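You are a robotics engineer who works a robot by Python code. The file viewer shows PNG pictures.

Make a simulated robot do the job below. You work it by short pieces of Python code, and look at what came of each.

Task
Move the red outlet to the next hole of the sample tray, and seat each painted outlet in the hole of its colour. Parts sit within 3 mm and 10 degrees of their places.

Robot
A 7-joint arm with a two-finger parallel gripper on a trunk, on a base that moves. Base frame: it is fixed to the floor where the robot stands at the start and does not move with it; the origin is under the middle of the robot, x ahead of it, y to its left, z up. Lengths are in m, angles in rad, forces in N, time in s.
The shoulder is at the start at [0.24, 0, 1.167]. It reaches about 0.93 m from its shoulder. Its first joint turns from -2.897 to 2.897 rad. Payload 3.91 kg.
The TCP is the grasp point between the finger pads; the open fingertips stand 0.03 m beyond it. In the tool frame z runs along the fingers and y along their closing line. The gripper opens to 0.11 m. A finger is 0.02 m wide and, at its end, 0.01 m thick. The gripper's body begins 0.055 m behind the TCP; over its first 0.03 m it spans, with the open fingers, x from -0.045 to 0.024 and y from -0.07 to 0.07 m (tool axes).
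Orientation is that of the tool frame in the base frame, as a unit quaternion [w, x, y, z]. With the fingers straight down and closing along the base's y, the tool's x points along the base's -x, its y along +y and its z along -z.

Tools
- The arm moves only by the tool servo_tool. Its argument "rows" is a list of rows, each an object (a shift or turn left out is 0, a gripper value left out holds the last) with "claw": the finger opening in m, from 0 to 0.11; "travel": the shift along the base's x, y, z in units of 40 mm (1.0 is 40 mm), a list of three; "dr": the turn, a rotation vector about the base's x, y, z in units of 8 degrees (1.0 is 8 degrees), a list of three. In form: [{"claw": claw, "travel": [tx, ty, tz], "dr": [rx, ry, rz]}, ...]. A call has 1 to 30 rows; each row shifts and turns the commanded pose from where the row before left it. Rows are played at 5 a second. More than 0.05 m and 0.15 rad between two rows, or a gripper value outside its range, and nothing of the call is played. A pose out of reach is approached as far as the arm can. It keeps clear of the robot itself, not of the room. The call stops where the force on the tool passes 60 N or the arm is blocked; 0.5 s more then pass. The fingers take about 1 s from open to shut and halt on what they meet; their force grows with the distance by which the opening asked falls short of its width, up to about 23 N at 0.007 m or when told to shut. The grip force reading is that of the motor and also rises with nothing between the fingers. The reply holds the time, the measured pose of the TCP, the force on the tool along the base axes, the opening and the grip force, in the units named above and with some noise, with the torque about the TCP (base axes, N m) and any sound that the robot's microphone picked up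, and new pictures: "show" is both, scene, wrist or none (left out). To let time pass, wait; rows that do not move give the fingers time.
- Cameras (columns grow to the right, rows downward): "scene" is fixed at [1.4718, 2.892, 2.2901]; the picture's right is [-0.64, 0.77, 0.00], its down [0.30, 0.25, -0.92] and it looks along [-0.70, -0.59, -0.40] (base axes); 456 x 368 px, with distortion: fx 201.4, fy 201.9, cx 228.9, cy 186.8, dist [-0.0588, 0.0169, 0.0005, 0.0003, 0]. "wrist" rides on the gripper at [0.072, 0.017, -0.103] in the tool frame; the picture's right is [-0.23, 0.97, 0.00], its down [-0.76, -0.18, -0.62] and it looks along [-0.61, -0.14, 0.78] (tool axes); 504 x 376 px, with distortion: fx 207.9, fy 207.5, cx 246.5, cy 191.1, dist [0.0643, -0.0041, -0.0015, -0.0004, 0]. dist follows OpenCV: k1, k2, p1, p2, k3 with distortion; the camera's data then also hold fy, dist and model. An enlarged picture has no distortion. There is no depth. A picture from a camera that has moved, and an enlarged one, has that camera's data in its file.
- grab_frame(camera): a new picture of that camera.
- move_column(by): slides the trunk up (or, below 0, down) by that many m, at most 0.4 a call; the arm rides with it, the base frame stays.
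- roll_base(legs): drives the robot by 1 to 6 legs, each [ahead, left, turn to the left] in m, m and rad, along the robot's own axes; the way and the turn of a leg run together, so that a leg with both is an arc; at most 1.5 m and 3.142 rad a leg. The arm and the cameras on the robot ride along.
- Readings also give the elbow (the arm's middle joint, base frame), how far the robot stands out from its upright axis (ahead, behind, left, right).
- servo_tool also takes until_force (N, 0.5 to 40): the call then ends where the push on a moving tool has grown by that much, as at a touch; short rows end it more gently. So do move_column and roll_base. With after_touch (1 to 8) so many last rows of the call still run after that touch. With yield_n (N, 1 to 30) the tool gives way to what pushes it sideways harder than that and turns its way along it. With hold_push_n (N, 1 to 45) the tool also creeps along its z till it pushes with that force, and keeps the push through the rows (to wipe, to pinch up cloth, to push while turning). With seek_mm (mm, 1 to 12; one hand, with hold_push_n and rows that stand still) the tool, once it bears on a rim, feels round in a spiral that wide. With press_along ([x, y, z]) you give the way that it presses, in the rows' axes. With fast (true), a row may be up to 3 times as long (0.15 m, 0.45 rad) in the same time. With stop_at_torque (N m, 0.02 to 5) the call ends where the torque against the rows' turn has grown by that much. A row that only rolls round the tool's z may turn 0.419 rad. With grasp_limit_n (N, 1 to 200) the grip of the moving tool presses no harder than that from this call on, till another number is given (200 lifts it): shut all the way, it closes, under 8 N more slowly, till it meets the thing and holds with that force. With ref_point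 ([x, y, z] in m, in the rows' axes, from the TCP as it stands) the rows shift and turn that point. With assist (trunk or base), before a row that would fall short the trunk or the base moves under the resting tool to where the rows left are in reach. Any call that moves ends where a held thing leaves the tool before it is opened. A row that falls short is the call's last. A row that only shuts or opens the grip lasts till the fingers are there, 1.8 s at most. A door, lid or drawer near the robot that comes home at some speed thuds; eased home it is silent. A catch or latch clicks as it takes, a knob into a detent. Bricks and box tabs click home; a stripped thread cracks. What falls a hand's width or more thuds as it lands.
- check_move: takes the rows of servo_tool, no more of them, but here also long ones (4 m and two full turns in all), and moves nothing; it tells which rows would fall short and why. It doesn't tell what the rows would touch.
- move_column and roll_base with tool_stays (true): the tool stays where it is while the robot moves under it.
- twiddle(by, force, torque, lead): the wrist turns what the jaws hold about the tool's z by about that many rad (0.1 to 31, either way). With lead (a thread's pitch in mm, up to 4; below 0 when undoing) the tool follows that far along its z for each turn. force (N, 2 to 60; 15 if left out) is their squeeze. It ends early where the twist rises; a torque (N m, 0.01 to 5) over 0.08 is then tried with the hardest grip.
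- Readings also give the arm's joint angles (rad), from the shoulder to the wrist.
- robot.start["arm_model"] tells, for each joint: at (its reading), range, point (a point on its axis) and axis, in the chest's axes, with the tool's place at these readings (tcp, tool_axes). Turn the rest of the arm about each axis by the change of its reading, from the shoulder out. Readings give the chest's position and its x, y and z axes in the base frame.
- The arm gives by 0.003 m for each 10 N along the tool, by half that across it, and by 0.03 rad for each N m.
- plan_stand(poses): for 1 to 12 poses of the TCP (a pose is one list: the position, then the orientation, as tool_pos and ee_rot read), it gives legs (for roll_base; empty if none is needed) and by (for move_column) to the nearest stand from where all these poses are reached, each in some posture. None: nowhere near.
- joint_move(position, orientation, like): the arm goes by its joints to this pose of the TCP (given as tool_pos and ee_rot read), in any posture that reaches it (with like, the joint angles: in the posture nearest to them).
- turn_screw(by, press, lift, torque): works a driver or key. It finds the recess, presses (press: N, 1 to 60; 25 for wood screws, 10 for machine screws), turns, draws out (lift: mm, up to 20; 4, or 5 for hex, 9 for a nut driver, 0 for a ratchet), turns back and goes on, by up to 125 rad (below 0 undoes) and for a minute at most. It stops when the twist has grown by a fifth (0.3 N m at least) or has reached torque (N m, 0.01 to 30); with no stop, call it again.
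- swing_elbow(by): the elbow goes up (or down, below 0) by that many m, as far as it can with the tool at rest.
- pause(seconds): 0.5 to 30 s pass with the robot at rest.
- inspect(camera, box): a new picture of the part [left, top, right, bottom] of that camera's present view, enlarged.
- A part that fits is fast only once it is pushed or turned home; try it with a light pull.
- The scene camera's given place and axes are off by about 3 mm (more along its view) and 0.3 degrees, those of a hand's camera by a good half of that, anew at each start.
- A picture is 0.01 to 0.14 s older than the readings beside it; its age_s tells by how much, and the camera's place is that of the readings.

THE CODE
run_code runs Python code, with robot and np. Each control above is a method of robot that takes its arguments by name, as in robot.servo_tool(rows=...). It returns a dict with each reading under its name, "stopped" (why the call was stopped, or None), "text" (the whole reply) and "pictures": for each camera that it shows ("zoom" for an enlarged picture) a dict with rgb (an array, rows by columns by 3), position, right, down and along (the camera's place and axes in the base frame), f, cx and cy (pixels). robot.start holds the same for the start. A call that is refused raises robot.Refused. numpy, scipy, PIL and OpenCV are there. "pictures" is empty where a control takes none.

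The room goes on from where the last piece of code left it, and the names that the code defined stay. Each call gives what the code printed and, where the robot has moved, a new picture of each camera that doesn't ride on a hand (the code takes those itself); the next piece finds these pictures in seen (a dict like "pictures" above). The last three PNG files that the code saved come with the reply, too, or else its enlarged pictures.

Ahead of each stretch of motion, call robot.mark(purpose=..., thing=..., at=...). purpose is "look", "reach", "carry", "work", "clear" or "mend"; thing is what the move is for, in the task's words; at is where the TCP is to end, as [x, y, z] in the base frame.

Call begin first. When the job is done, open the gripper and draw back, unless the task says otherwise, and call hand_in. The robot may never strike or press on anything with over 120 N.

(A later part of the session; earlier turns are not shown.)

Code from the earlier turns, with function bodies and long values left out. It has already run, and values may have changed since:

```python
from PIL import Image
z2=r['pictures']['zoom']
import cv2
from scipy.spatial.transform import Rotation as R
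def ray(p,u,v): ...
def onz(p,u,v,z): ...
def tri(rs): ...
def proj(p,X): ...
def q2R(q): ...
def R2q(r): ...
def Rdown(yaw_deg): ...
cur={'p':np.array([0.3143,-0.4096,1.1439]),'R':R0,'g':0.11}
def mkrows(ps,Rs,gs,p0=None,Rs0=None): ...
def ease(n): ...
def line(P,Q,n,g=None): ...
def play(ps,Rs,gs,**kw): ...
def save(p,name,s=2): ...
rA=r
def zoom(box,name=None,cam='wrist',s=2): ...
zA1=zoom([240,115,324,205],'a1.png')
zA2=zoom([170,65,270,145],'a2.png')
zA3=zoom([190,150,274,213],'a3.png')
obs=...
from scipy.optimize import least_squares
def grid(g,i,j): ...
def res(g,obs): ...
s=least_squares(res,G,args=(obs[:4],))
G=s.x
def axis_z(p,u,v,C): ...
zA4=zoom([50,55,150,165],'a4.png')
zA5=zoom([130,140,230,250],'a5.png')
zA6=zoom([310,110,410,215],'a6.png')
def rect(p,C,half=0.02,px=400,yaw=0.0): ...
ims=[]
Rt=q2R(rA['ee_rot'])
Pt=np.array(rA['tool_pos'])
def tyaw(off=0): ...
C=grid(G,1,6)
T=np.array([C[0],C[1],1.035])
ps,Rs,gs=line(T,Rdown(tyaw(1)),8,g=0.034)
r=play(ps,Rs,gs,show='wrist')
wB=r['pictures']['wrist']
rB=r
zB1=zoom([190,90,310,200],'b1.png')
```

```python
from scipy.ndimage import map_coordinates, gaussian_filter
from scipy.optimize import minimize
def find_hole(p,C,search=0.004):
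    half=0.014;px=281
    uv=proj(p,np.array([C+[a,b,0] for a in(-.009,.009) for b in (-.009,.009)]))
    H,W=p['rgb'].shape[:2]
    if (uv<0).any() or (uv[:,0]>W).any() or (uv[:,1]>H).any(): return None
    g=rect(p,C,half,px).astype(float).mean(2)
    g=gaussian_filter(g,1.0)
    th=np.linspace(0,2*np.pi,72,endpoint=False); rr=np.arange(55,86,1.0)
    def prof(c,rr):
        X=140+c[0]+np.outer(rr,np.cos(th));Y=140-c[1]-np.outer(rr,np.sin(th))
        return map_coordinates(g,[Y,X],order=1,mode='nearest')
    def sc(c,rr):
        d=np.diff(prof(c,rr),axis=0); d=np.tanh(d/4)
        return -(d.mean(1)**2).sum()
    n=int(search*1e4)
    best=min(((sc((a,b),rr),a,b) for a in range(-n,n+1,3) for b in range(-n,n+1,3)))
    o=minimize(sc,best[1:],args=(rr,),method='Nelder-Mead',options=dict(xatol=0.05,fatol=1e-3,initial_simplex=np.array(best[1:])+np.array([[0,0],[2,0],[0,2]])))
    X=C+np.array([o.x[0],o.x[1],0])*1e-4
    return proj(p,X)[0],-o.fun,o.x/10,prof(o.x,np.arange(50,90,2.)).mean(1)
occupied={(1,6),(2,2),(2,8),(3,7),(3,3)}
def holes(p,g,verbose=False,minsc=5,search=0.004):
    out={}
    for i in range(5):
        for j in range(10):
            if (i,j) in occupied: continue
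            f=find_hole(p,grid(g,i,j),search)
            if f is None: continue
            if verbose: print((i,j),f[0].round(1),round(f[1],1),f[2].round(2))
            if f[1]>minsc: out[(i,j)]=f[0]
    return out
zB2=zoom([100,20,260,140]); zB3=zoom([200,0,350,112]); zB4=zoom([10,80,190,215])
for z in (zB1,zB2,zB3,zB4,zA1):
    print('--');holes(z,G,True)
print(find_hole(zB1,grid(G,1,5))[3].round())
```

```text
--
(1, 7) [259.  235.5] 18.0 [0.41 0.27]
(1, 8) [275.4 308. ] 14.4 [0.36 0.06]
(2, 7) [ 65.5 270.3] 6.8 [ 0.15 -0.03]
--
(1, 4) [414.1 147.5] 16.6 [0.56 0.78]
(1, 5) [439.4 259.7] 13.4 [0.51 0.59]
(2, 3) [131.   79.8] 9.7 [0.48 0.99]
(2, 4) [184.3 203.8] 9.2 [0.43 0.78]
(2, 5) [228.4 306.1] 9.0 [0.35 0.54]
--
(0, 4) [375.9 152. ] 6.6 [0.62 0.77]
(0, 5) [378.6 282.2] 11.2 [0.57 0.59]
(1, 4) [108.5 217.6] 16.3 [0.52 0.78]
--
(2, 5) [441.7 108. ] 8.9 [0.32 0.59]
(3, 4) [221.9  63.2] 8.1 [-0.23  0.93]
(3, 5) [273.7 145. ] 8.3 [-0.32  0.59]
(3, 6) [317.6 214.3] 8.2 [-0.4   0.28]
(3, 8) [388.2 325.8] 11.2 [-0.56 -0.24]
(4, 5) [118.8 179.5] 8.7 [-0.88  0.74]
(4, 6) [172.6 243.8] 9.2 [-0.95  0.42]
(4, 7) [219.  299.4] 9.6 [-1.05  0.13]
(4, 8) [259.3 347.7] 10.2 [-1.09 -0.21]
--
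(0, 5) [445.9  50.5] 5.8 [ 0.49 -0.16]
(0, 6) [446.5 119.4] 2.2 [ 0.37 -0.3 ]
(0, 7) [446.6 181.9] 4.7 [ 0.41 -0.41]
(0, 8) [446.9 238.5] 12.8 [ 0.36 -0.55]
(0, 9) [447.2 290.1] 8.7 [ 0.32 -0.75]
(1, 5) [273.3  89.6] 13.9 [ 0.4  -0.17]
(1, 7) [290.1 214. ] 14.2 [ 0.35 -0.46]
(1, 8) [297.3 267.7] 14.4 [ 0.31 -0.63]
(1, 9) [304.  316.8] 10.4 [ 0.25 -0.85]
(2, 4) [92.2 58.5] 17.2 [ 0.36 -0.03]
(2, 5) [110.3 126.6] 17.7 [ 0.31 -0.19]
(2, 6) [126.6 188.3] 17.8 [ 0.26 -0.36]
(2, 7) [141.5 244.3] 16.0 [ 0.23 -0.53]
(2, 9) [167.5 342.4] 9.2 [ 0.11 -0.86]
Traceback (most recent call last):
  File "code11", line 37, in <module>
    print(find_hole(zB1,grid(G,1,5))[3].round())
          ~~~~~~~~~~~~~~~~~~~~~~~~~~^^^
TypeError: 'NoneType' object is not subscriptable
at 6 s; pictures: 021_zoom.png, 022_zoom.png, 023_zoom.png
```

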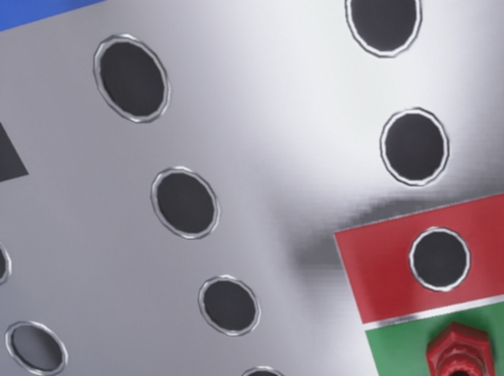

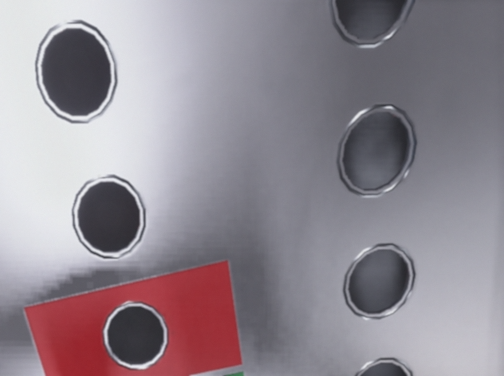

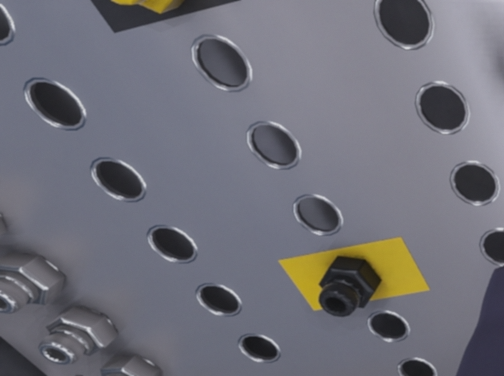

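```python
def camR(p):
    M=np.stack([p['right'],p['down'],p['along']],1); U,_,V=np.linalg.svd(M); return R.from_matrix(U@V)
views=[]   # (reading, [(pic, holes)])
def addview(r,pics,g,minsc=7.5):
    views.append((r,[(p,holes(p,g,minsc=minsc)) for p in pics]))
views.append((robot.start,[(z2,{k:np.array(v)/2-.25 for k,v in obs[3][1].items()})]))
addview(rA,[zA1,zA2,zA3,zA4,zA5],G)
addview(rB,[zB1,zB2,zB3,zB4],G)
def nominal():
    ts=[];rs=[]
    for r,pl in views:
        p=pl[0][0];Rt=q2R(r['ee_rot'])
        ts.append(Rt.inv().apply(p['position']-np.array(r['tool_pos'])));rs.append(Rt.inv()*camR(p))
    return np.array(ts),R.concatenate(rs)
ts,rs=nominal();print((ts*1e3).round(2),np.degrees((rs*rs.mean().inv()).as_rotvec()).round(2))
HT=ts.mean(0);HR=rs.mean()
def corr(p,h,n=None):
    Rc=camR(p);pos=p['position']+Rc.apply(h[:3]);Rn=Rc*R.from_rotvec(h[3:6])
    if n is not None: pos=pos+n[:3];Rn=R.from_rotvec(n[3:])*Rn
    M=Rn.as_matrix();q=dict(p);q.update(position=pos,right=M[:,0],down=M[:,1],along=M[:,2]);return q
def toolcam(p,h):
    q=dict(p);M=HR.as_matrix();q.update(position=HT,right=M[:,0],down=M[:,1],along=M[:,2]);return corr(q,h)
fing=[(zA5,(435,143),1,-1,.11),(zA5,(508,285),-1,-1,.11),(zA6,(292,118),1,1,.11),(zA6,(291,303),-1,1,.11),
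      (zB1,(299,410),1,-1,.034),(zB1,(351,558),-1,-1,.034),(zB1,(646,335),1,1,.034)]
def ba(x):
    g=x[:6];h=x[6:12];f=x[12:15];out=[]
    for k,(r,pl) in enumerate(views):
        n=x[15+6*k:21+6*k]
        out+=list(n[:3]/0.0003)+list(n[3:]/0.001)
        for p,d in pl:
            if not d: continue
            q=corr(p,h,n);X=np.array([grid(g,*ij) for ij in d])
            e=proj(q,X)-np.array(list(d.values()))
            out+=list((e/(0.5 if k else 1.5)).ravel())
    for p,uv,sx,sy,w in fing:
        e=proj(toolcam(p,h),np.array([sx*f[0],sy*(w/2+f[1]),f[2]]))[0]-(np.array(uv)/2-.25)
        out+=list(e/1.5)
    out+=list(h[:3]/0.0017)+list(h[3:]/0.003)+[(f[0]-.01)/.001,f[1]/.001,(f[2]-.03)/.001]
    return np.array(out)
def solve():
    global G,Hc,sol
    x0=np.r_[G,np.zeros(6),.01,0,.03,np.zeros(6*len(views))]
    sol=least_squares(ba,x0,x_scale=1e-3,loss='soft_l1')
    x=sol.x;G=x[:6];Hc=x[6:12]
    sd=np.sqrt(np.diag(np.linalg.inv(sol.jac.T@sol.jac)))
    print('grid',G.round(5),np.degrees(G[3]).round(2),'sd',(sd[:6]*1e3).round(2))
    print('h',(Hc*1e3).round(2),'sd',(sd[6:12]*1e3).round(2),'fing',(x[12:15]*1e3).round(2),'rms',np.sqrt((sol.fun**2).mean()))
    print((x[15:].reshape(-1,6)*1e3).round(2))
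solve()
print(grid(G,1,6))
q=corr(zB1,Hc,sol.x[15+12:21+12])
print('red top',axis_z(q,480,360,grid(G,1,6)))
```

```text
[[  73.6    16.   -103.9 ]
 [  72.52   17.21 -103.97]
 [  73.87   16.62 -105.09]] [[ 0.08 -0.12 -0.09]
 [ 0.    0.05  0.06]
 [-0.08  0.08  0.02]]
grid [ 0.75376 -0.07076  0.96366 -0.13765  0.0566   0.02524] -7.89 sd [0.39 0.58 1.34 1.87 0.19 0.08]
h [ 0.02 -0.36  0.71 -2.86 -2.42 -3.28] sd [0.21 0.61 1.   1.28 1.24 1.5 ] fing [ 9.54  0.97 29.74] rms 0.44397301821262786
[[ 0.    0.02  0.04  0.23 -0.17  0.11]
 [-0.06  0.08  0.13  0.08 -0.24 -0.05]
 [ 0.06 -0.11 -0.19 -0.2  -0.4   0.09]]
[ 0.70115598 -0.03799482  0.96366459]
red top [-0.10683169  0.04090075 16.64930851]
at 6 s; pictures: none, as the robot has not moved
```

```python
C=grid(G,1,6)
T=np.array([C[0],C[1]-0.0004,C[2]+0.032])
ps,Rs,gs=line(T,Rdown(tyaw(1)),5)
r=play(ps,Rs,gs,show='wrist',until_force=6)
wC=r['pictures']['wrist']; rC=r
zC1=zoom([200,110,300,200],'c1.png')
zC2=zoom([150,30,330,150]); zC3=zoom([60,100,220,220]); zC4=zoom([280,60,400,200])
```

```text
t: 8.0
tool_pos: [0.7004, -0.0394, 0.9957]
ee_rot: [0.001, -0.664, 0.748, -0.002]
contact_force: [0.3, -1.1, -0.3]
torque: [0.0, 0.0, 0.02]
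gripper_width: 0.034
gripper_force: 0.0
joint angles: [-0.892, 1.625, 1.515, 1.944, 1.503, 1.6, 0.637]
elbow: [0.4905, 0.2597, 1.1856]
joints allow a turn about the tool's z of: [2.269, -3.665]
trunk travel left (down, up): [-0.682, 0.0]
robot x, y, heading: [-0.0042, -0.0012, -0.002]
stands out: [0.76, 0.34, 0.34, 0.34]
chest position: [0.1397, -0.0002, 1.1658]
chest axes: [[1.0, 0.0, -0.0001], [0.0, 1.0, 0.0], [0.0001, 0.0, 1.0]]
cmd [ 0.7012 -0.0384  0.9957] err mm [-0.8 -1.   0. ] rot err deg [-0.1  -0.24  0.08]
at 8 s; pictures: scene, c1.png
```

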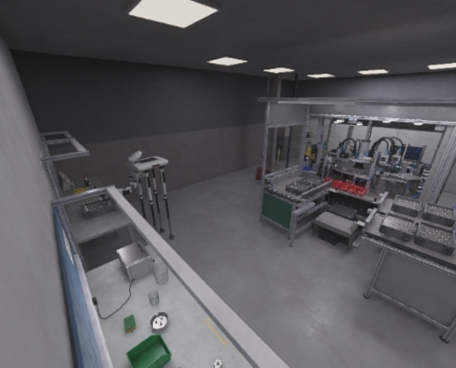

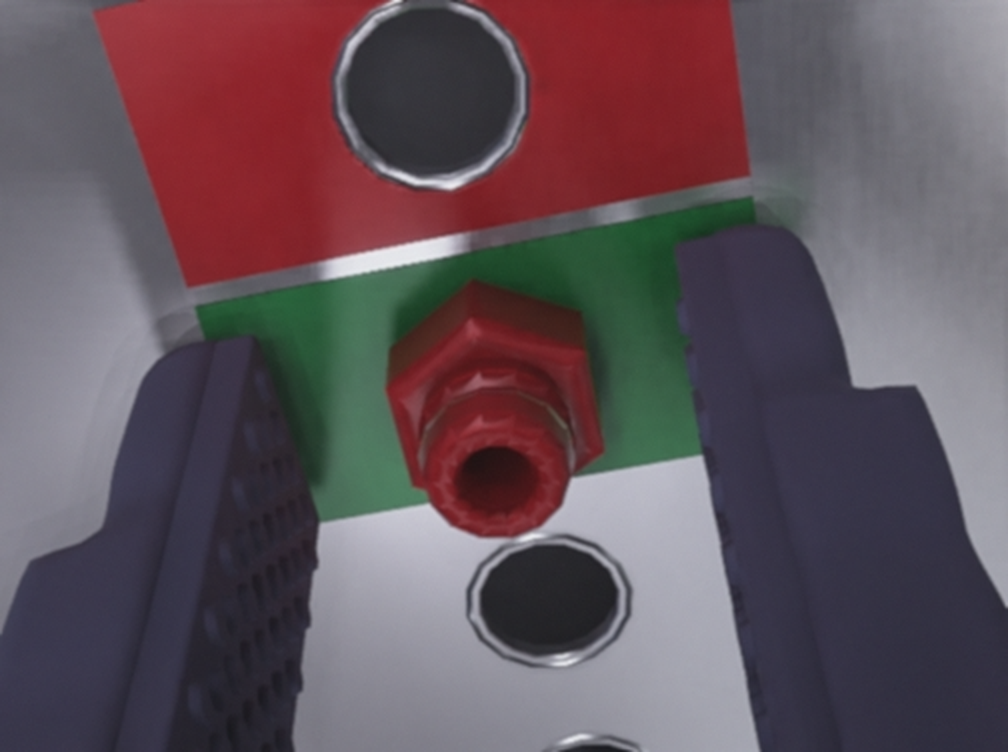

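```python
addview(rC,[zC1,zC2,zC3,zC4],G)
ts,rs=nominal();print((ts*1e3).round(2))
print([list(d) for p,d in views[-1][1]])
solve()
def intool(pics,g=None,minsc=7.5,hs=None):
    """pose of the tool (as tied to the camera) in the grid's frame, from holes seen"""
    g=G if g is None else g
    if hs is None: hs=[(p,holes(corr(p,Hc),g,minsc=minsc)) for p in pics]
    def f(n):
        out=list(n[:3]/0.002)+list(n[3:]/0.002)
        for p,d in hs:
            if d: out+=list(((proj(corr(p,Hc,n),np.array([grid(g,*ij) for ij in d]))-np.array(list(d.values())))/0.5).ravel())
        return np.array(out)
    s=least_squares(f,np.zeros(6),x_scale=1e-3,loss='soft_l1');n=s.x
    p=hs[0][0]; q=corr(p,Hc,n); t=toolcam(p,Hc)
    Rt=camR(q)*camR(t).inv(); Pt=q['position']-Rt.apply(t['position'])
    return Pt,Rt,n,sum(len(d) for p,d in hs)
Pt,Rt,n,k=intool(None,hs=views[-1][1]);print(Pt,np.degrees((Rt*cur['R'].inv()).as_rotvec()),n*1e3,k)
print('hole in tool frame mm',Rt.inv().apply(grid(G,1,6)-Pt)*1e3)
```

```text
[[  73.6    16.   -103.9 ]
 [  72.52   17.21 -103.97]
 [  73.87   16.62 -105.09]
 [  72.21   15.42 -103.88]]
[[(1, 7)], [(1, 4), (1, 5)], [(2, 6)], [(0, 5), (0, 6), (0, 7)]]
grid [ 0.75404 -0.07058  0.96248 -0.13768  0.0568   0.02532] -7.89 sd [0.36 0.53 1.35 1.8  0.18 0.08]
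h [ 0.06 -0.25  0.75 -2.12 -2.63 -3.64] sd [0.21 0.61 1.   1.25 1.22 1.46] fing [ 9.54  0.97 29.76] rms 0.4799298903282192
[[-0.02  0.02 -0.01  0.01  0.11  0.13]
 [-0.01 -0.04  0.04  0.   -0.21 -0.37]
 [ 0.05 -0.06 -0.73 -0.05 -0.22 -0.08]
 [-0.03  0.08  0.4   0.17 -0.06  0.49]]
[ 0.7017066  -0.03822837  0.99581219] [-0.05534194 -0.20625897  0.03393058] [-0.01060123  0.14766372  0.50712816 -0.46174921 -0.07138435  0.75926481] 7
hole in tool frame mm [-0.48409576  0.64083812 33.33145241]
at 8 s; pictures: none, as the robot has not moved
```

```python
T=cur['p']+np.array([-0.0005,0.0004,-0.0016])
Q=cur['R']
r=play([T,T],[Q,Q],[0.034,0.008],show='wrist')
rD=r
zD1=zoom([200,110,300,200],'d1.png')
```

```text
t: 8.8
tool_pos: [0.7007, -0.0366, 0.9944]
ee_rot: [0.001, -0.664, 0.748, -0.002]
contact_force: [-0.8, -1.2, -0.8]
torque: [0.0, -0.01, -0.02]
gripper_width: 0.0162
gripper_force: 18.7
joint angles: [-0.895, 1.621, 1.518, 1.948, 1.506, 1.599, 0.637]
elbow: [0.4905, 0.2582, 1.1871]
joints allow a turn about the tool's z of: [2.269, -3.665]
trunk travel left (down, up): [-0.682, 0.0]
robot x, y, heading: [-0.0042, -0.0012, -0.002]
stands out: [0.759, 0.34, 0.34, 0.34]
chest position: [0.1396, -0.0002, 1.1658]
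chest axes: [[1.0, 0.0, 0.0], [0.0, 1.0, 0.0], [0.0, 0.0, 1.0]]
cmd [ 0.7007 -0.038   0.9941] err mm [0.  1.4 0.3] rot err deg [-0.1  -0.24  0.08]
at 9 s; pictures: scene, d1.png
```

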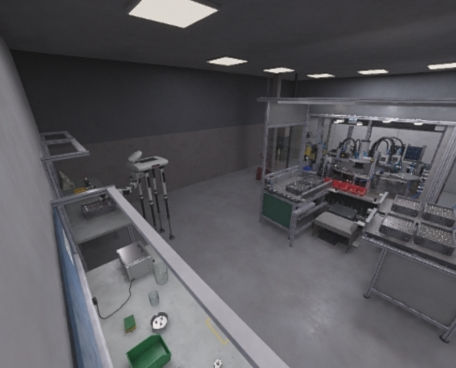

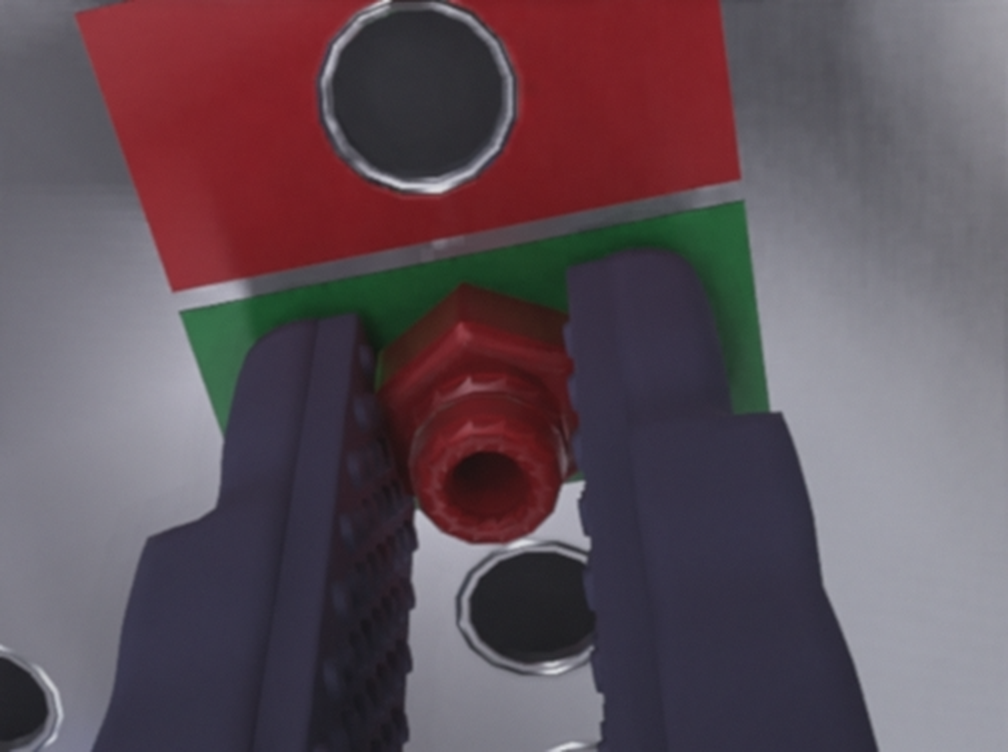

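```python
Pg=cur['p'].copy()   # commanded pose at the grasp
d=grid(G,1,5)-grid(G,1,6)
robot.mark(purpose='carry',thing='red outlet',at=[float(a) for a in Pg+d])
ps,Rs,gs=line(Pg+[0,0,0.03],cur['R'],6)
r=play(ps,Rs,gs,until_force=12)
rE=r
zE1=zoom([200,100,300,190],'e1.png')
zE2=zoom([150,30,330,150])
zs=zoom([85,195,117,220],'es.png',cam='scene')
```

```text
t: 10.6
tool_pos: [0.7009, -0.039, 1.023]
ee_rot: [0.001, -0.664, 0.748, -0.002]
contact_force: [0.0, -0.2, 0.0]
torque: [0.02, 0.03, 0.0]
gripper_width: 0.0162
gripper_force: 18.7
joint angles: [-0.89, 1.66, 1.468, 1.939, 1.454, 1.632, 0.635]
elbow: [0.4927, 0.256, 1.1997]
joints allow a turn about the tool's z of: [2.269, -3.665]
trunk travel left (down, up): [-0.682, 0.0]
robot x, y, heading: [-0.0042, -0.0012, -0.002]
stands out: [0.759, 0.34, 0.34, 0.34]
chest position: [0.1396, -0.0002, 1.1658]
chest axes: [[1.0, 0.0, 0.0], [0.0, 1.0, 0.0], [0.0, 0.0, 1.0]]
cmd [ 0.7007 -0.038   1.0241] err mm [ 0.2 -1.  -1.1] rot err deg [-0.1  -0.24  0.08]
at 11 s; pictures: scene, e1.png, es.png
```

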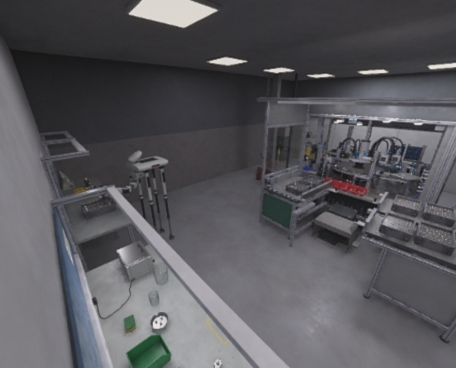

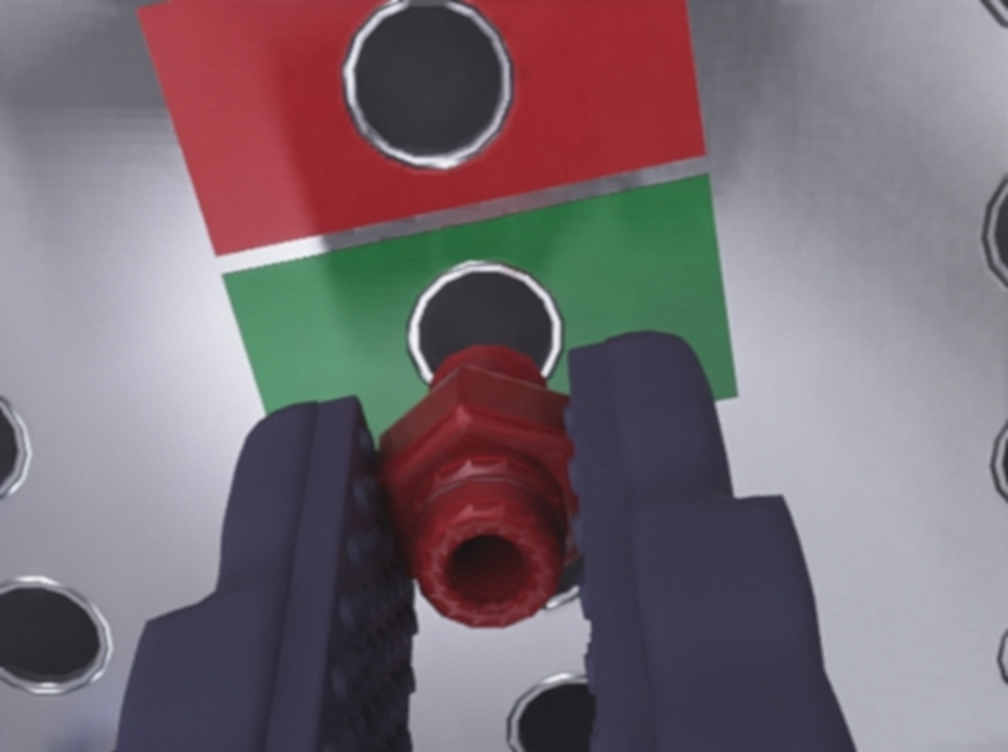

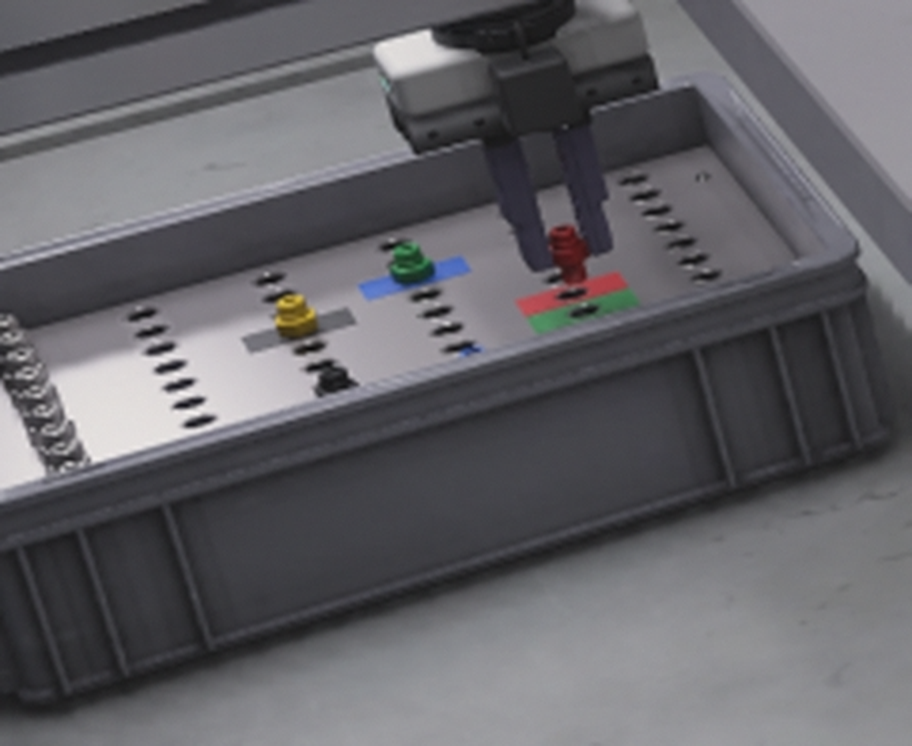

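```python
def bez(pts,n,easef=None):
    pts=[np.array(p,float) for p in pts]
    t=np.linspace(0,1,400);P=np.array(pts)[None].repeat(400,0)
    while P.shape[1]>1: P=P[:,:-1]*(1-t)[:,None,None]+P[:,1:]*t[:,None,None]
    P=P[:,0];L=np.r_[0,np.cumsum(np.linalg.norm(np.diff(P,axis=0),axis=1))]
    s=(ease(n) if easef is None else easef(n))*L[-1]
    return [np.array([np.interp(a,L,P[:,k]) for k in range(3)]) for a in s]
Pd=Pg+d
ps=bez([cur['p'],Pd+[0,0,0.03],Pd+[0,0,0.03],Pd+[0,0,0.018]],6)
ps+= [Pd+[0,0,z] for z in (0.015,0.012,0.008,0.004,0.0015,0.0)]
r=play(ps,[cur['R']]*len(ps),[None]*len(ps),until_force=7)
rF=r
zF1=zoom([200,110,300,200],'f1.png')
```

```text
t: 13.6
tool_pos: [0.6981, -0.0632, 1.0057]
ee_rot: [0.001, -0.664, 0.748, -0.002]
contact_force: [0.0, 0.0, 0.0]
torque: [-0.01, 0.0, 0.02]
gripper_width: 0.0162
gripper_force: 19.1
joint angles: [-0.84, 1.644, 1.504, 1.946, 1.48, 1.602, 0.579]
elbow: [0.5065, 0.2436, 1.1939]
joints allow a turn about the tool's z of: [2.269, -3.665]
trunk travel left (down, up): [-0.68, 0.002]
robot x, y, heading: [-0.0042, -0.0012, -0.002]
stands out: [0.756, 0.34, 0.34, 0.34]
chest position: [0.1394, -0.0002, 1.1657]
chest axes: [[1.0, -0.0001, 0.0002], [0.0001, 1.0, 0.0], [-0.0002, 0.0, 1.0]]
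stopped in row 11: the force on the tool changed by as much as was asked; the commanded pose now lies on the row's line, as far along as the tool got
cmd [ 0.6981 -0.0632  1.0057] err mm [0. 0. 0.] rot err deg [0. 0. 0.]
at 14 s; pictures: scene, f1.png
```

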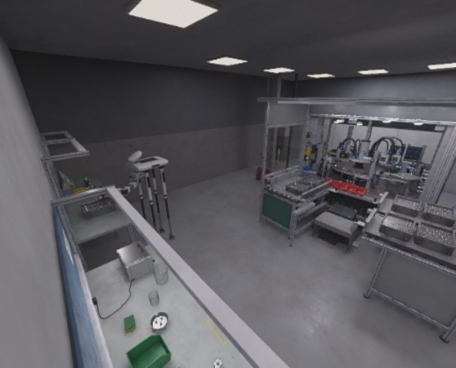

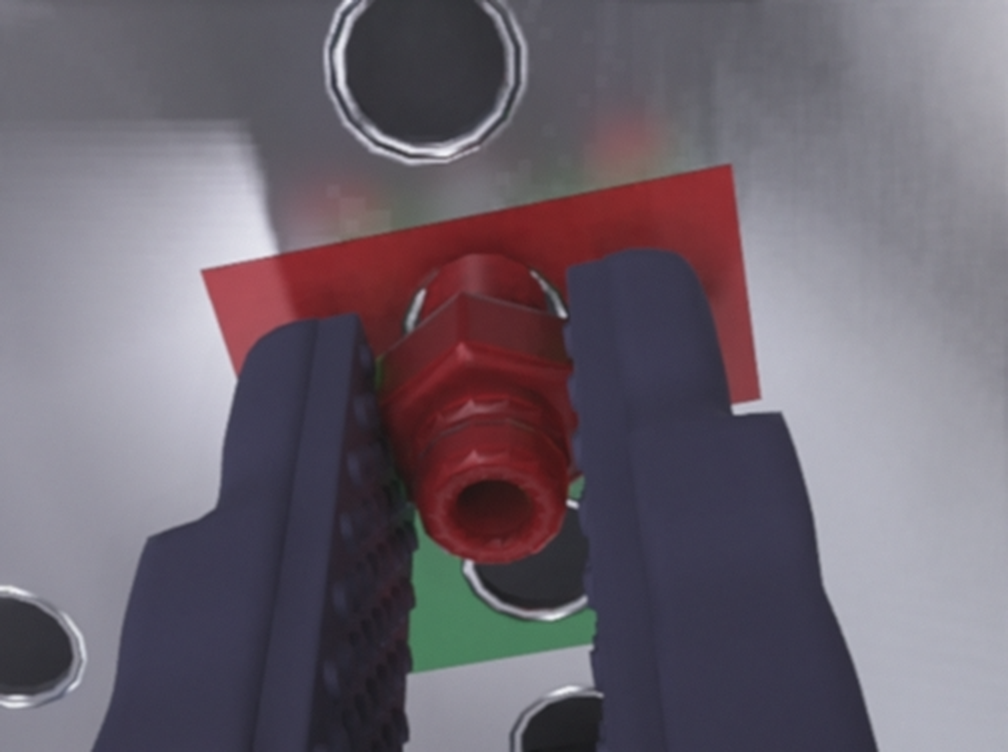

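```python
zF2=zoom([150,30,330,150]); zF3=zoom([60,60,220,200]); zF4=zoom([280,60,400,200]); zF5=zoom([215,125,285,185],'f5.png')
zs=zoom([95,197,115,213],'fs.png',cam='scene')
occupied={(1,6),(1,5),(2,2),(2,8),(3,7),(3,3)}
addview(rF,[zF1,zF2,zF3,zF4],G)
print([list(d) for p,d in views[-1][1]])
Pt,Rt,n,k=intool(None,hs=views[-1][1]);print(Pt,np.degrees((Rt*Rdown(tyaw(1)).inv()).as_rotvec()),n*1e3,k)
print('hole in tool frame mm',Rt.inv().apply(grid(G,1,5)-Pt)*1e3)
def topc(p,uv,z):
    t=toolcam(p,Hc);return onz(t,uv[0]/2-.25,uv[1]/2-.25,z)*1e3
print('top centre in tool at D',topc(zD1,(486,484),0.0152),'E',topc(zE1,(486,567),0.0152),'F',topc(zF1,(492,505),0.0152))
print('hex front corner low D',topc(zD1,(463,283),0.0318),'E',topc(zE1,(464,366),0.0318),'F',topc(zF1,(465,293),0.0318))
print('hex front corner up D',topc(zD1,(462,330),0.0255),'E',topc(zE1,(463,414),0.0255),'F',topc(zF1,(465,350),0.0255))
print('stem edge E',topc(zE1,(482,346),0.044),'F',topc(zF1,(478,254),0.044))
```

```text
[[], [(1, 3), (1, 4)], [(2, 3), (2, 4), (2, 5), (2, 6)], [(0, 4), (0, 5), (0, 6), (0, 7)]]
[ 0.69724789 -0.06390861  1.00473096] [-0.02074938 -0.15098288  0.04997115] [ 0.64980208 -1.50090175  0.30828226  0.97346882 -0.40403424 -0.64639039] 10
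hole in tool frame mm [-1.17970294 -0.27515653 42.25343081]
top centre in tool at D [-0.27950036 -0.17419249 15.2       ] E [-0.22417676 -0.1816903  15.2       ] F [-2.3251453  -0.14893249 15.2       ]
hex front corner low D [ 9.22332688  0.03994561 31.8       ] E [ 9.17975947  0.1026333  31.8       ] F [ 8.29720524e+00 -7.81808795e-03  3.18000000e+01]
hex front corner up D [ 8.17426161 -0.23087608 25.5       ] E [ 8.06198066 -0.18633109 25.5       ] F [ 6.35486684 -0.41221594 25.5       ]
stem edge E [ 4.96279161  0.65224838 44.        ] F [ 5.93056025  0.52646522 44.        ]
at 14 s; pictures: f5.png, fs.png
```

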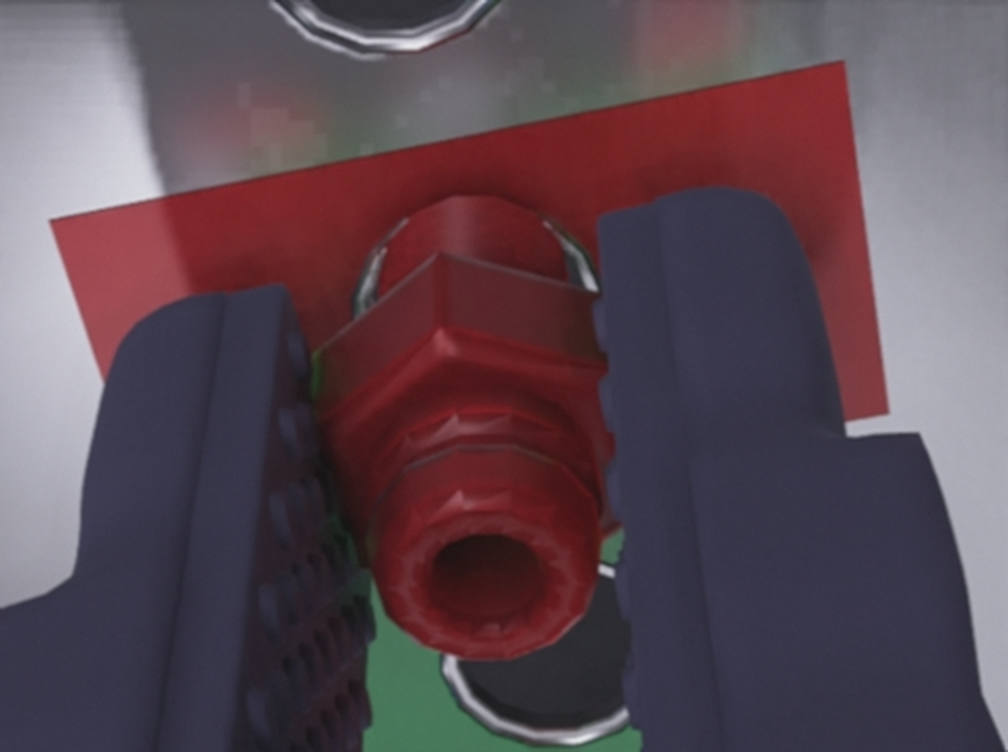

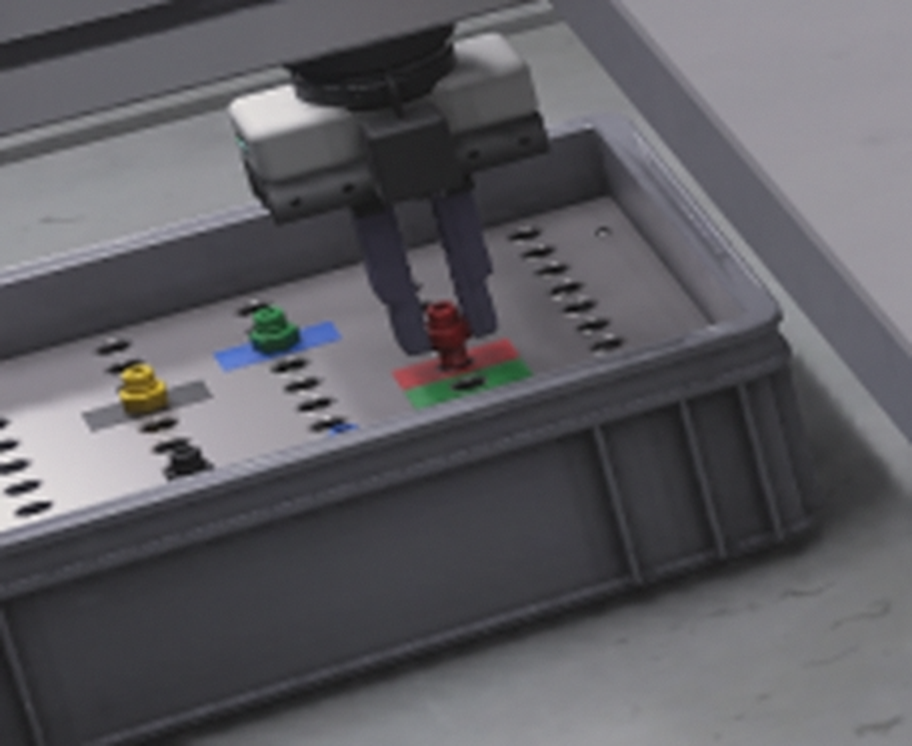

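```python
def up(p,s):
    q=dict(p);q['rgb']=cv2.resize(p['rgb'],None,fx=s,fy=s,interpolation=cv2.INTER_CUBIC)
    q['f']=p['f']*s;q['cx']=(p['cx']+.5)*s-.5;q['cy']=(p['cy']+.5)*s-.5;return q
def circ(r,z,n=48):
    a=np.linspace(0,2*np.pi,n+1);return np.stack([r*np.cos(a),r*np.sin(a),np.full(n+1,z)],1)
M=dict(rs=0.0058,L=0.011,hh=0.0068,rh=0.0095,H=0.0166,rb=0.0031,rt=0.0058)
def model(M):
    return [circ(M['rs'],M['L']),circ(M['rh'],0,6),circ(M['rh'],-M['hh'],6),circ(M['rb'],-M['H']),circ(M['rt'],-M['H']+0.001)]
def overlay(p,pose,box,s=4,extra=[]):
    t=up(toolcam(p,Hc),s);im=(255*(t['rgb']/255.)**0.6).astype(np.uint8).copy()
    Rr=R.from_rotvec(pose[3:])
    for c in [Rr.apply(c)+pose[:3] for c in model(M)]+extra:
        cv2.polylines(im,[(proj(t,c)*16).astype(np.int32)],False,(0,255,255),1,cv2.LINE_AA,4)
    return im[box[1]*s:box[3]*s,box[0]*s:box[2]*s]
a=overlay(zE1,np.array([-0.00025,-0.0002,0.0318,0,0,0]),(175,155,305,325))
b=overlay(zF1,np.array([0.0001,-0.0002,0.0312,0,0.11,0]),(175,114,305,284))
Image.fromarray(np.hstack([a,b])).save('ov.png')
im=rect(corr(zF2,Hc,n),grid(G,1,4),0.01,600);Image.fromarray(im).save('hole.png')
```

```text
at 14 s; pictures: ov.png, hole.png
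```

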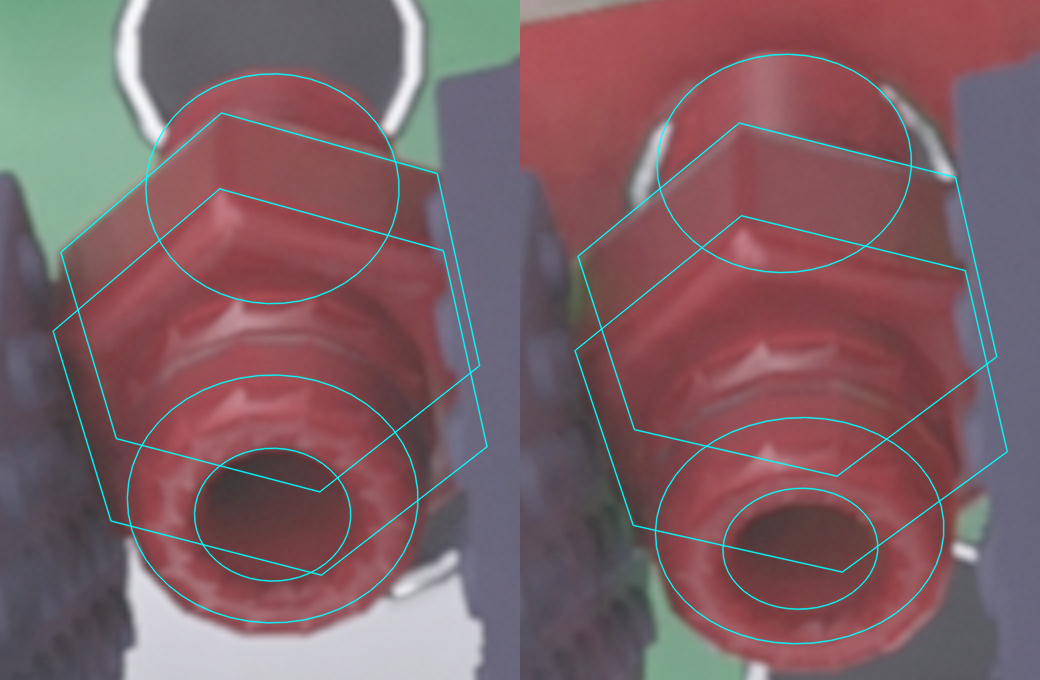

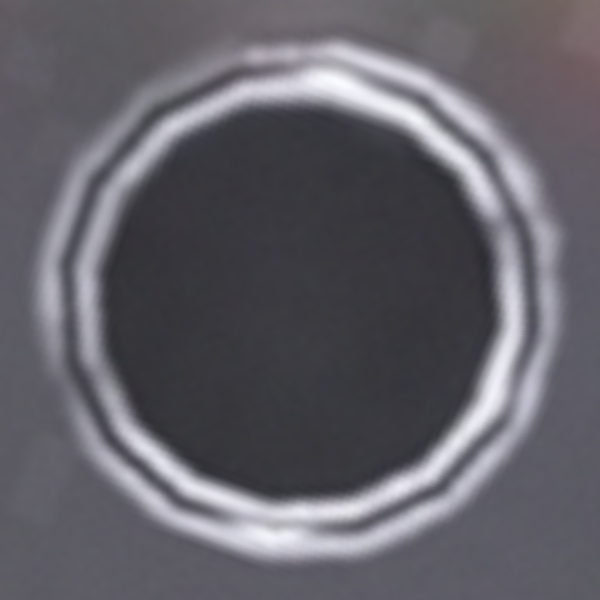

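```python
tE=toolcam(zE1,Hc);tF=toolcam(zF1,Hc)
def ovE(x,y): return (175+(x+.5)/4-.5,155+(y+.5)/4-.5)
def ovF(x,y): return (175+(x-520+.5)/4-.5,114+(y+.5)/4-.5)
o0=np.array([0,0,0.0318])
feat=[(ovE(272,70),0.0318+0.0113,ovF(786,52)),(ovE(223,114),0.0318,ovF(742,133)),(ovE(229,210),0.0252,ovF(745,241)),(ovE(272,635),0.0165,ovF(803,672)),(ovE(272,449),0.0156,ovF(802,503))]
P3=np.array([onz(tE,*a,z) for a,z,b in feat]);print(P3*1e3)
def f(x):
    Pn=R.from_rotvec([0,x[2],0]).apply(P3-o0)+o0+[x[0],0,x[1]]
    e=(proj(tF,Pn)-np.array([b for a,z,b in feat]))
    return np.r_[e[:,1]/0.7,e[:,0]/2,(Pn[0,2]-0.04225)/0.0005]
s=least_squares(f,[0,0,0.1],x_scale=1e-3);print(s.x,np.degrees(s.x[2]),s.fun.round(1))
tilt=s.x[2]
tip=R.from_rotvec([0,tilt,0]).apply(np.array([-0.00025,-0.0002,0.0113]))+o0+[s.x[0],0,s.x[1]]
print('tip in tool',tip*1e3,'hole in tool',Rt.inv().apply(grid(G,1,5)-Pt)*1e3)
print('tip world',Pt+Rt.apply(tip),'hole',grid(G,1,5))
```

```text
[[ 5.41978223  1.10444081 43.1       ]
 [ 9.16546588 -0.13679085 31.8       ]
 [ 8.124962   -0.06431378 25.2       ]
 [-6.70676464 -1.69210575 16.5       ]
 [ 2.48308827  0.42052662 15.6       ]]
[ 0.00020999 -0.00099538  0.12900027] 7.3911710263601815 [ 0.5  0.1  2.1 -2.7 -0.3 -0.3 -0.1  0.9 -0.3  0.  -1.9]
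tip in tool [ 1.41573566 -0.2        42.04288953] hole in tool [-1.17970294 -0.27515653 42.25343081]
tip world [ 0.69738869 -0.06535327  0.96268881] hole [ 0.6977729  -0.06278532  0.96247835]
at 14 s; pictures: none, as the robot has not moved
```

```python
cur['R']=Rdown(tyaw(1)); cur['p']=np.array([Pd[0],Pd[1],1.005])
Rn=Rt*R.from_rotvec([0,-tilt,0])
Pn=grid(G,1,5)+[0,0,0.0022]-Rn.apply(tip)
dP=Pn-Pt; dR=Rn*Rt.inv(); print(dP*1e3)
tipw=Pt+Rt.apply(tip)
ps=[];Rs=[]
for a,zl in [(0.1,0.0012),(0.45,0.002),(0.85,0.0022),(1,0.0022)]:
    Ri=R.from_rotvec(dR.as_rotvec()*a)
    w=tipw+(grid(G,1,5)-tipw)*a; w[2]=grid(G,1,5)[2]+zl
    ps.append(cur['p']+(w-(Ri*Rt).apply(tip))-Pt);Rs.append(Ri*cur['R'])
robot.mark(purpose='mend',thing='red outlet',at=[float(a) for a in ps[-1]-[0,0,0.0135]])
r=play(ps,Rs,[None]*4,until_force=6)
def look(name=None):
    z=[zoom([200,110,300,200],name),zoom([150,10,330,145]),zoom([60,60,220,200]),zoom([280,60,400,200])]
    return z
zG=look('g1.png');rG=r
Pt,Rt,n,k=intool(zG);print(Pt,np.degrees((Rt*cur['R'].inv()).as_rotvec()),n*1e3,k)
print('tip-hole world mm',(Pt+Rt.apply(tip)-grid(G,1,5))*1e3)
```

```text
[-0.26073368 -2.81382828  1.82257575]
t: 14.8
tool_pos: [0.6969, -0.0665, 1.0064]
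ee_rot: [0.048, -0.662, 0.747, 0.043]
contact_force: [0.1, -0.7, -0.7]
torque: [-0.01, 0.02, 0.0]
gripper_width: 0.0162
gripper_force: 18.5
joint angles: [-0.775, 1.703, 1.543, 1.941, 1.503, 1.66, 0.527]
elbow: [0.5212, 0.2233, 1.2115]
joints allow a turn about the tool's z of: [2.443, -3.491]
trunk travel left (down, up): [-0.68, 0.002]
robot x, y, heading: [-0.0042, -0.0012, -0.002]
stands out: [0.754, 0.34, 0.34, 0.34]
chest position: [0.1396, -0.0001, 1.1658]
chest axes: [[1.0, 0.0, 0.0], [0.0, 1.0, -0.0001], [0.0, 0.0001, 1.0]]
cmd [ 0.6969 -0.0659  1.0068] err mm [-0.  -0.6 -0.4] rot err deg [ 0.    0.03 -0.03]
[ 0.69624911 -0.06633694  1.00698981] [0.01755465 0.01695499 0.03471349] [-0.25729022 -1.51812808  0.99219084  1.09505413  0.46081612  0.62842283] 12
tip-hole world mm [-0.86487124  0.41392937  2.63677557]
at 15 s; pictures: scene, g1.png
```

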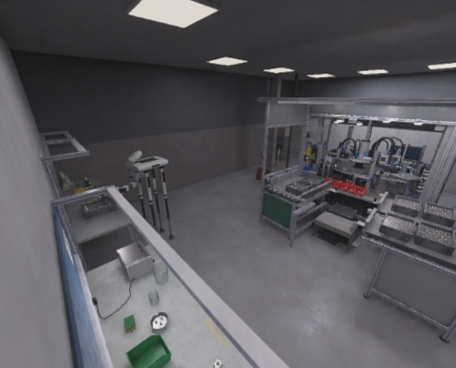

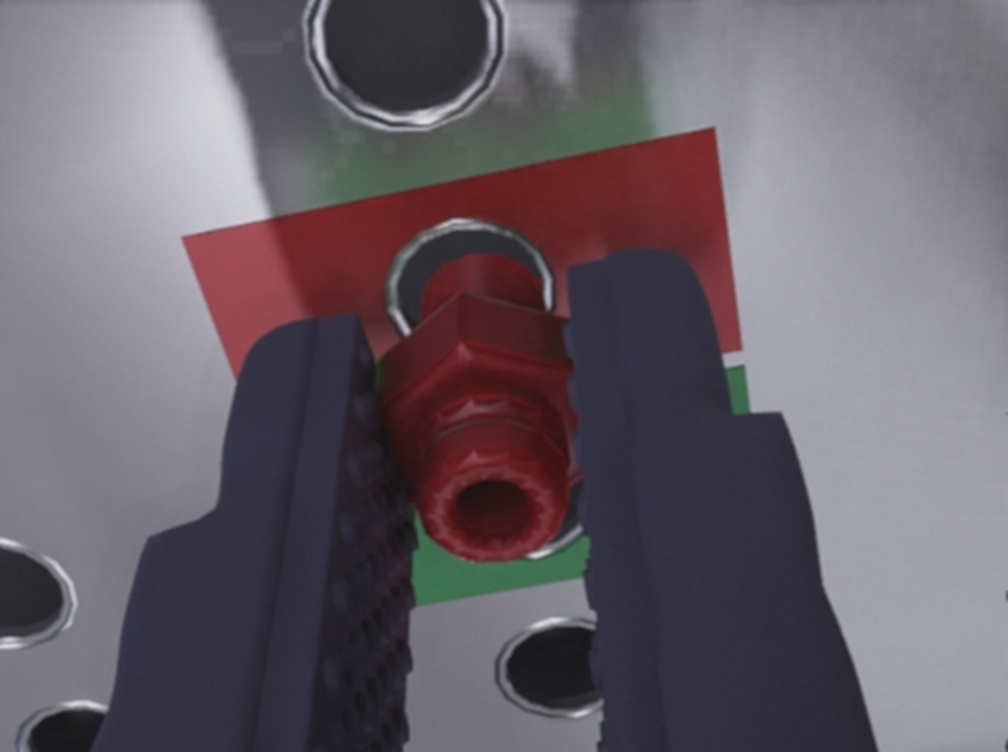

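```python
e=Pt+Rt.apply(tip)-grid(G,1,5)
T=cur['p']-[e[0],e[1],0.0012]
r=play([T],[cur['R']],[None],until_force=3)
zG=look('g1.png');rG=r
Pt,Rt,n,k=intool(zG);print(Pt,np.degrees((Rt*cur['R'].inv()).as_rotvec()),n*1e3,k)
print('tip-hole world mm',(Pt+Rt.apply(tip)-grid(G,1,5))*1e3)
```

```text
t: 15.5
tool_pos: [0.696, -0.0666, 1.005]
ee_rot: [0.048, -0.662, 0.747, 0.043]
contact_force: [0.3, 0.9, 0.1]
torque: [-0.02, 0.01, -0.02]
gripper_width: 0.0162
gripper_force: 18.6
joint angles: [-0.773, 1.702, 1.546, 1.939, 1.506, 1.66, 0.527]
elbow: [0.5191, 0.2263, 1.2115]
joints allow a turn about the tool's z of: [2.443, -3.491]
trunk travel left (down, up): [-0.68, 0.002]
robot x, y, heading: [-0.0042, -0.0012, -0.002]
stands out: [0.755, 0.34, 0.34, 0.34]
chest position: [0.1396, -0.0002, 1.1658]
chest axes: [[1.0, 0.0, 0.0], [0.0, 1.0, 0.0], [0.0, 0.0, 1.0]]
cmd [ 0.6978 -0.0663  1.0056] err mm [-1.8 -0.3 -0.6] rot err deg [ 0.    0.03 -0.03]
[ 0.6969618  -0.06696075  1.00563214] [0.12338015 0.00617121 0.05455446] [ 1.26741767 -1.12507082  1.07478253  0.60409515  0.20765021 -0.79106681] 11
tip-hole world mm [-0.1457039  -0.13231295  1.28661973]
at 16 s; pictures: scene, g1.png
```

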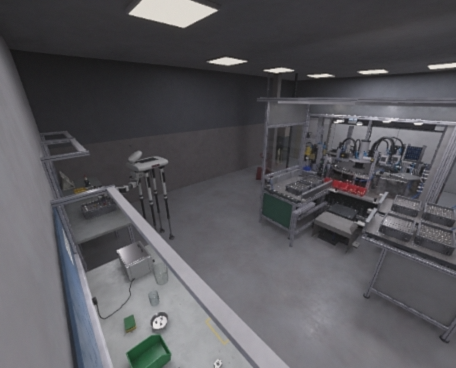

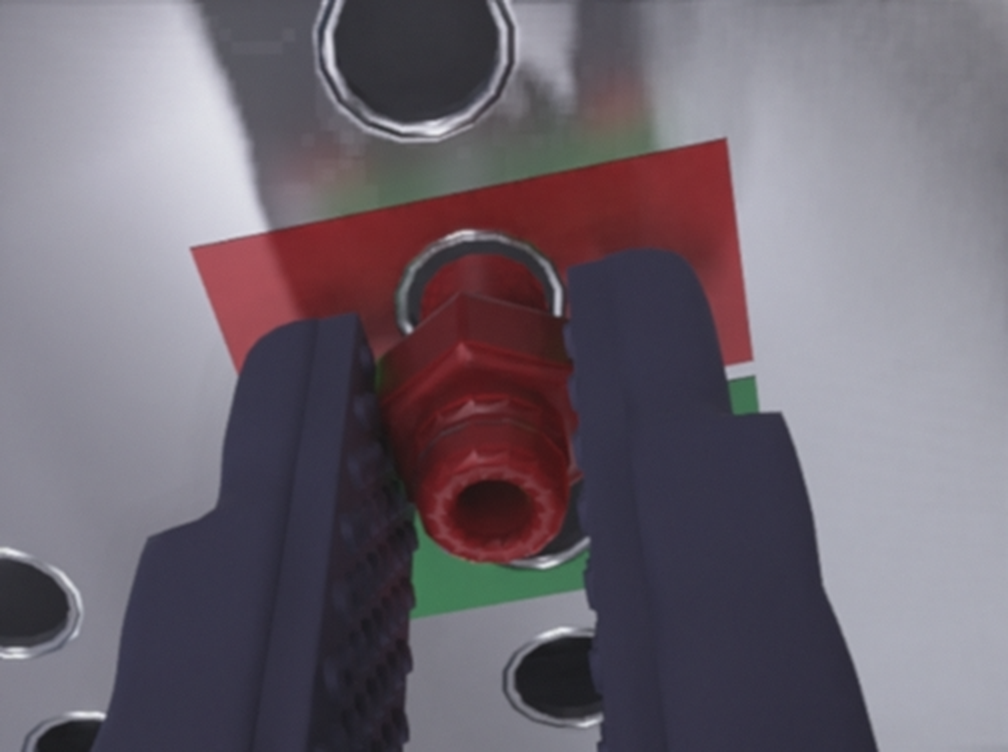

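```python
P0=cur['p'].copy();Q=cur['R']
ps=[P0+[0.0001,0.0001,-z] for z in (0.001,0.003,0.006,0.009,0.011,0.012)]
robot.mark(purpose='carry',thing='red outlet',at=[float(a) for a in ps[-1]])
r=play(ps,[Q]*len(ps),[None]*len(ps),until_force=4)
zG=look('g1.png');rG=r
Pt,Rt,n,k=intool(zG);print(Pt,np.degrees((Rt*Q.inv()).as_rotvec()),n*1e3,k)
print('tip-hole world mm',(Pt+Rt.apply(tip)-grid(G,1,5))*1e3)
```

```text
t: 16.9
tool_pos: [0.6975, -0.0648, 0.9933]
ee_rot: [0.048, -0.662, 0.747, 0.043]
contact_force: [0.4, -0.4, 1.9]
torque: [-0.01, -0.01, -0.02]
gripper_width: 0.0162
gripper_force: 18.8
joint angles: [-0.771, 1.686, 1.569, 1.943, 1.527, 1.642, 0.525]
elbow: [0.5208, 0.2202, 1.2079]
joints allow a turn about the tool's z of: [2.443, -3.491]
trunk travel left (down, up): [-0.68, 0.002]
robot x, y, heading: [-0.0042, -0.0012, -0.002]
stands out: [0.755, 0.34, 0.34, 0.34]
chest position: [0.1395, -0.0002, 1.1659]
chest axes: [[1.0, 0.0, 0.0001], [0.0, 1.0, 0.0], [-0.0001, 0.0, 1.0]]
cmd [ 0.6979 -0.0662  0.9936] err mm [-0.4  1.4 -0.3] rot err deg [ 0.    0.03 -0.03]
[ 0.69724284 -0.06651764  0.99316669] [0.09248932 0.0240664  0.07186787] [ 0.10262446 -1.13980105  0.76258285  0.05972528  0.95042802 -1.04262155] 10
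tip-hole world mm [  0.12105999   0.28841576 -11.18120243]
at 17 s; pictures: scene, g1.png
```

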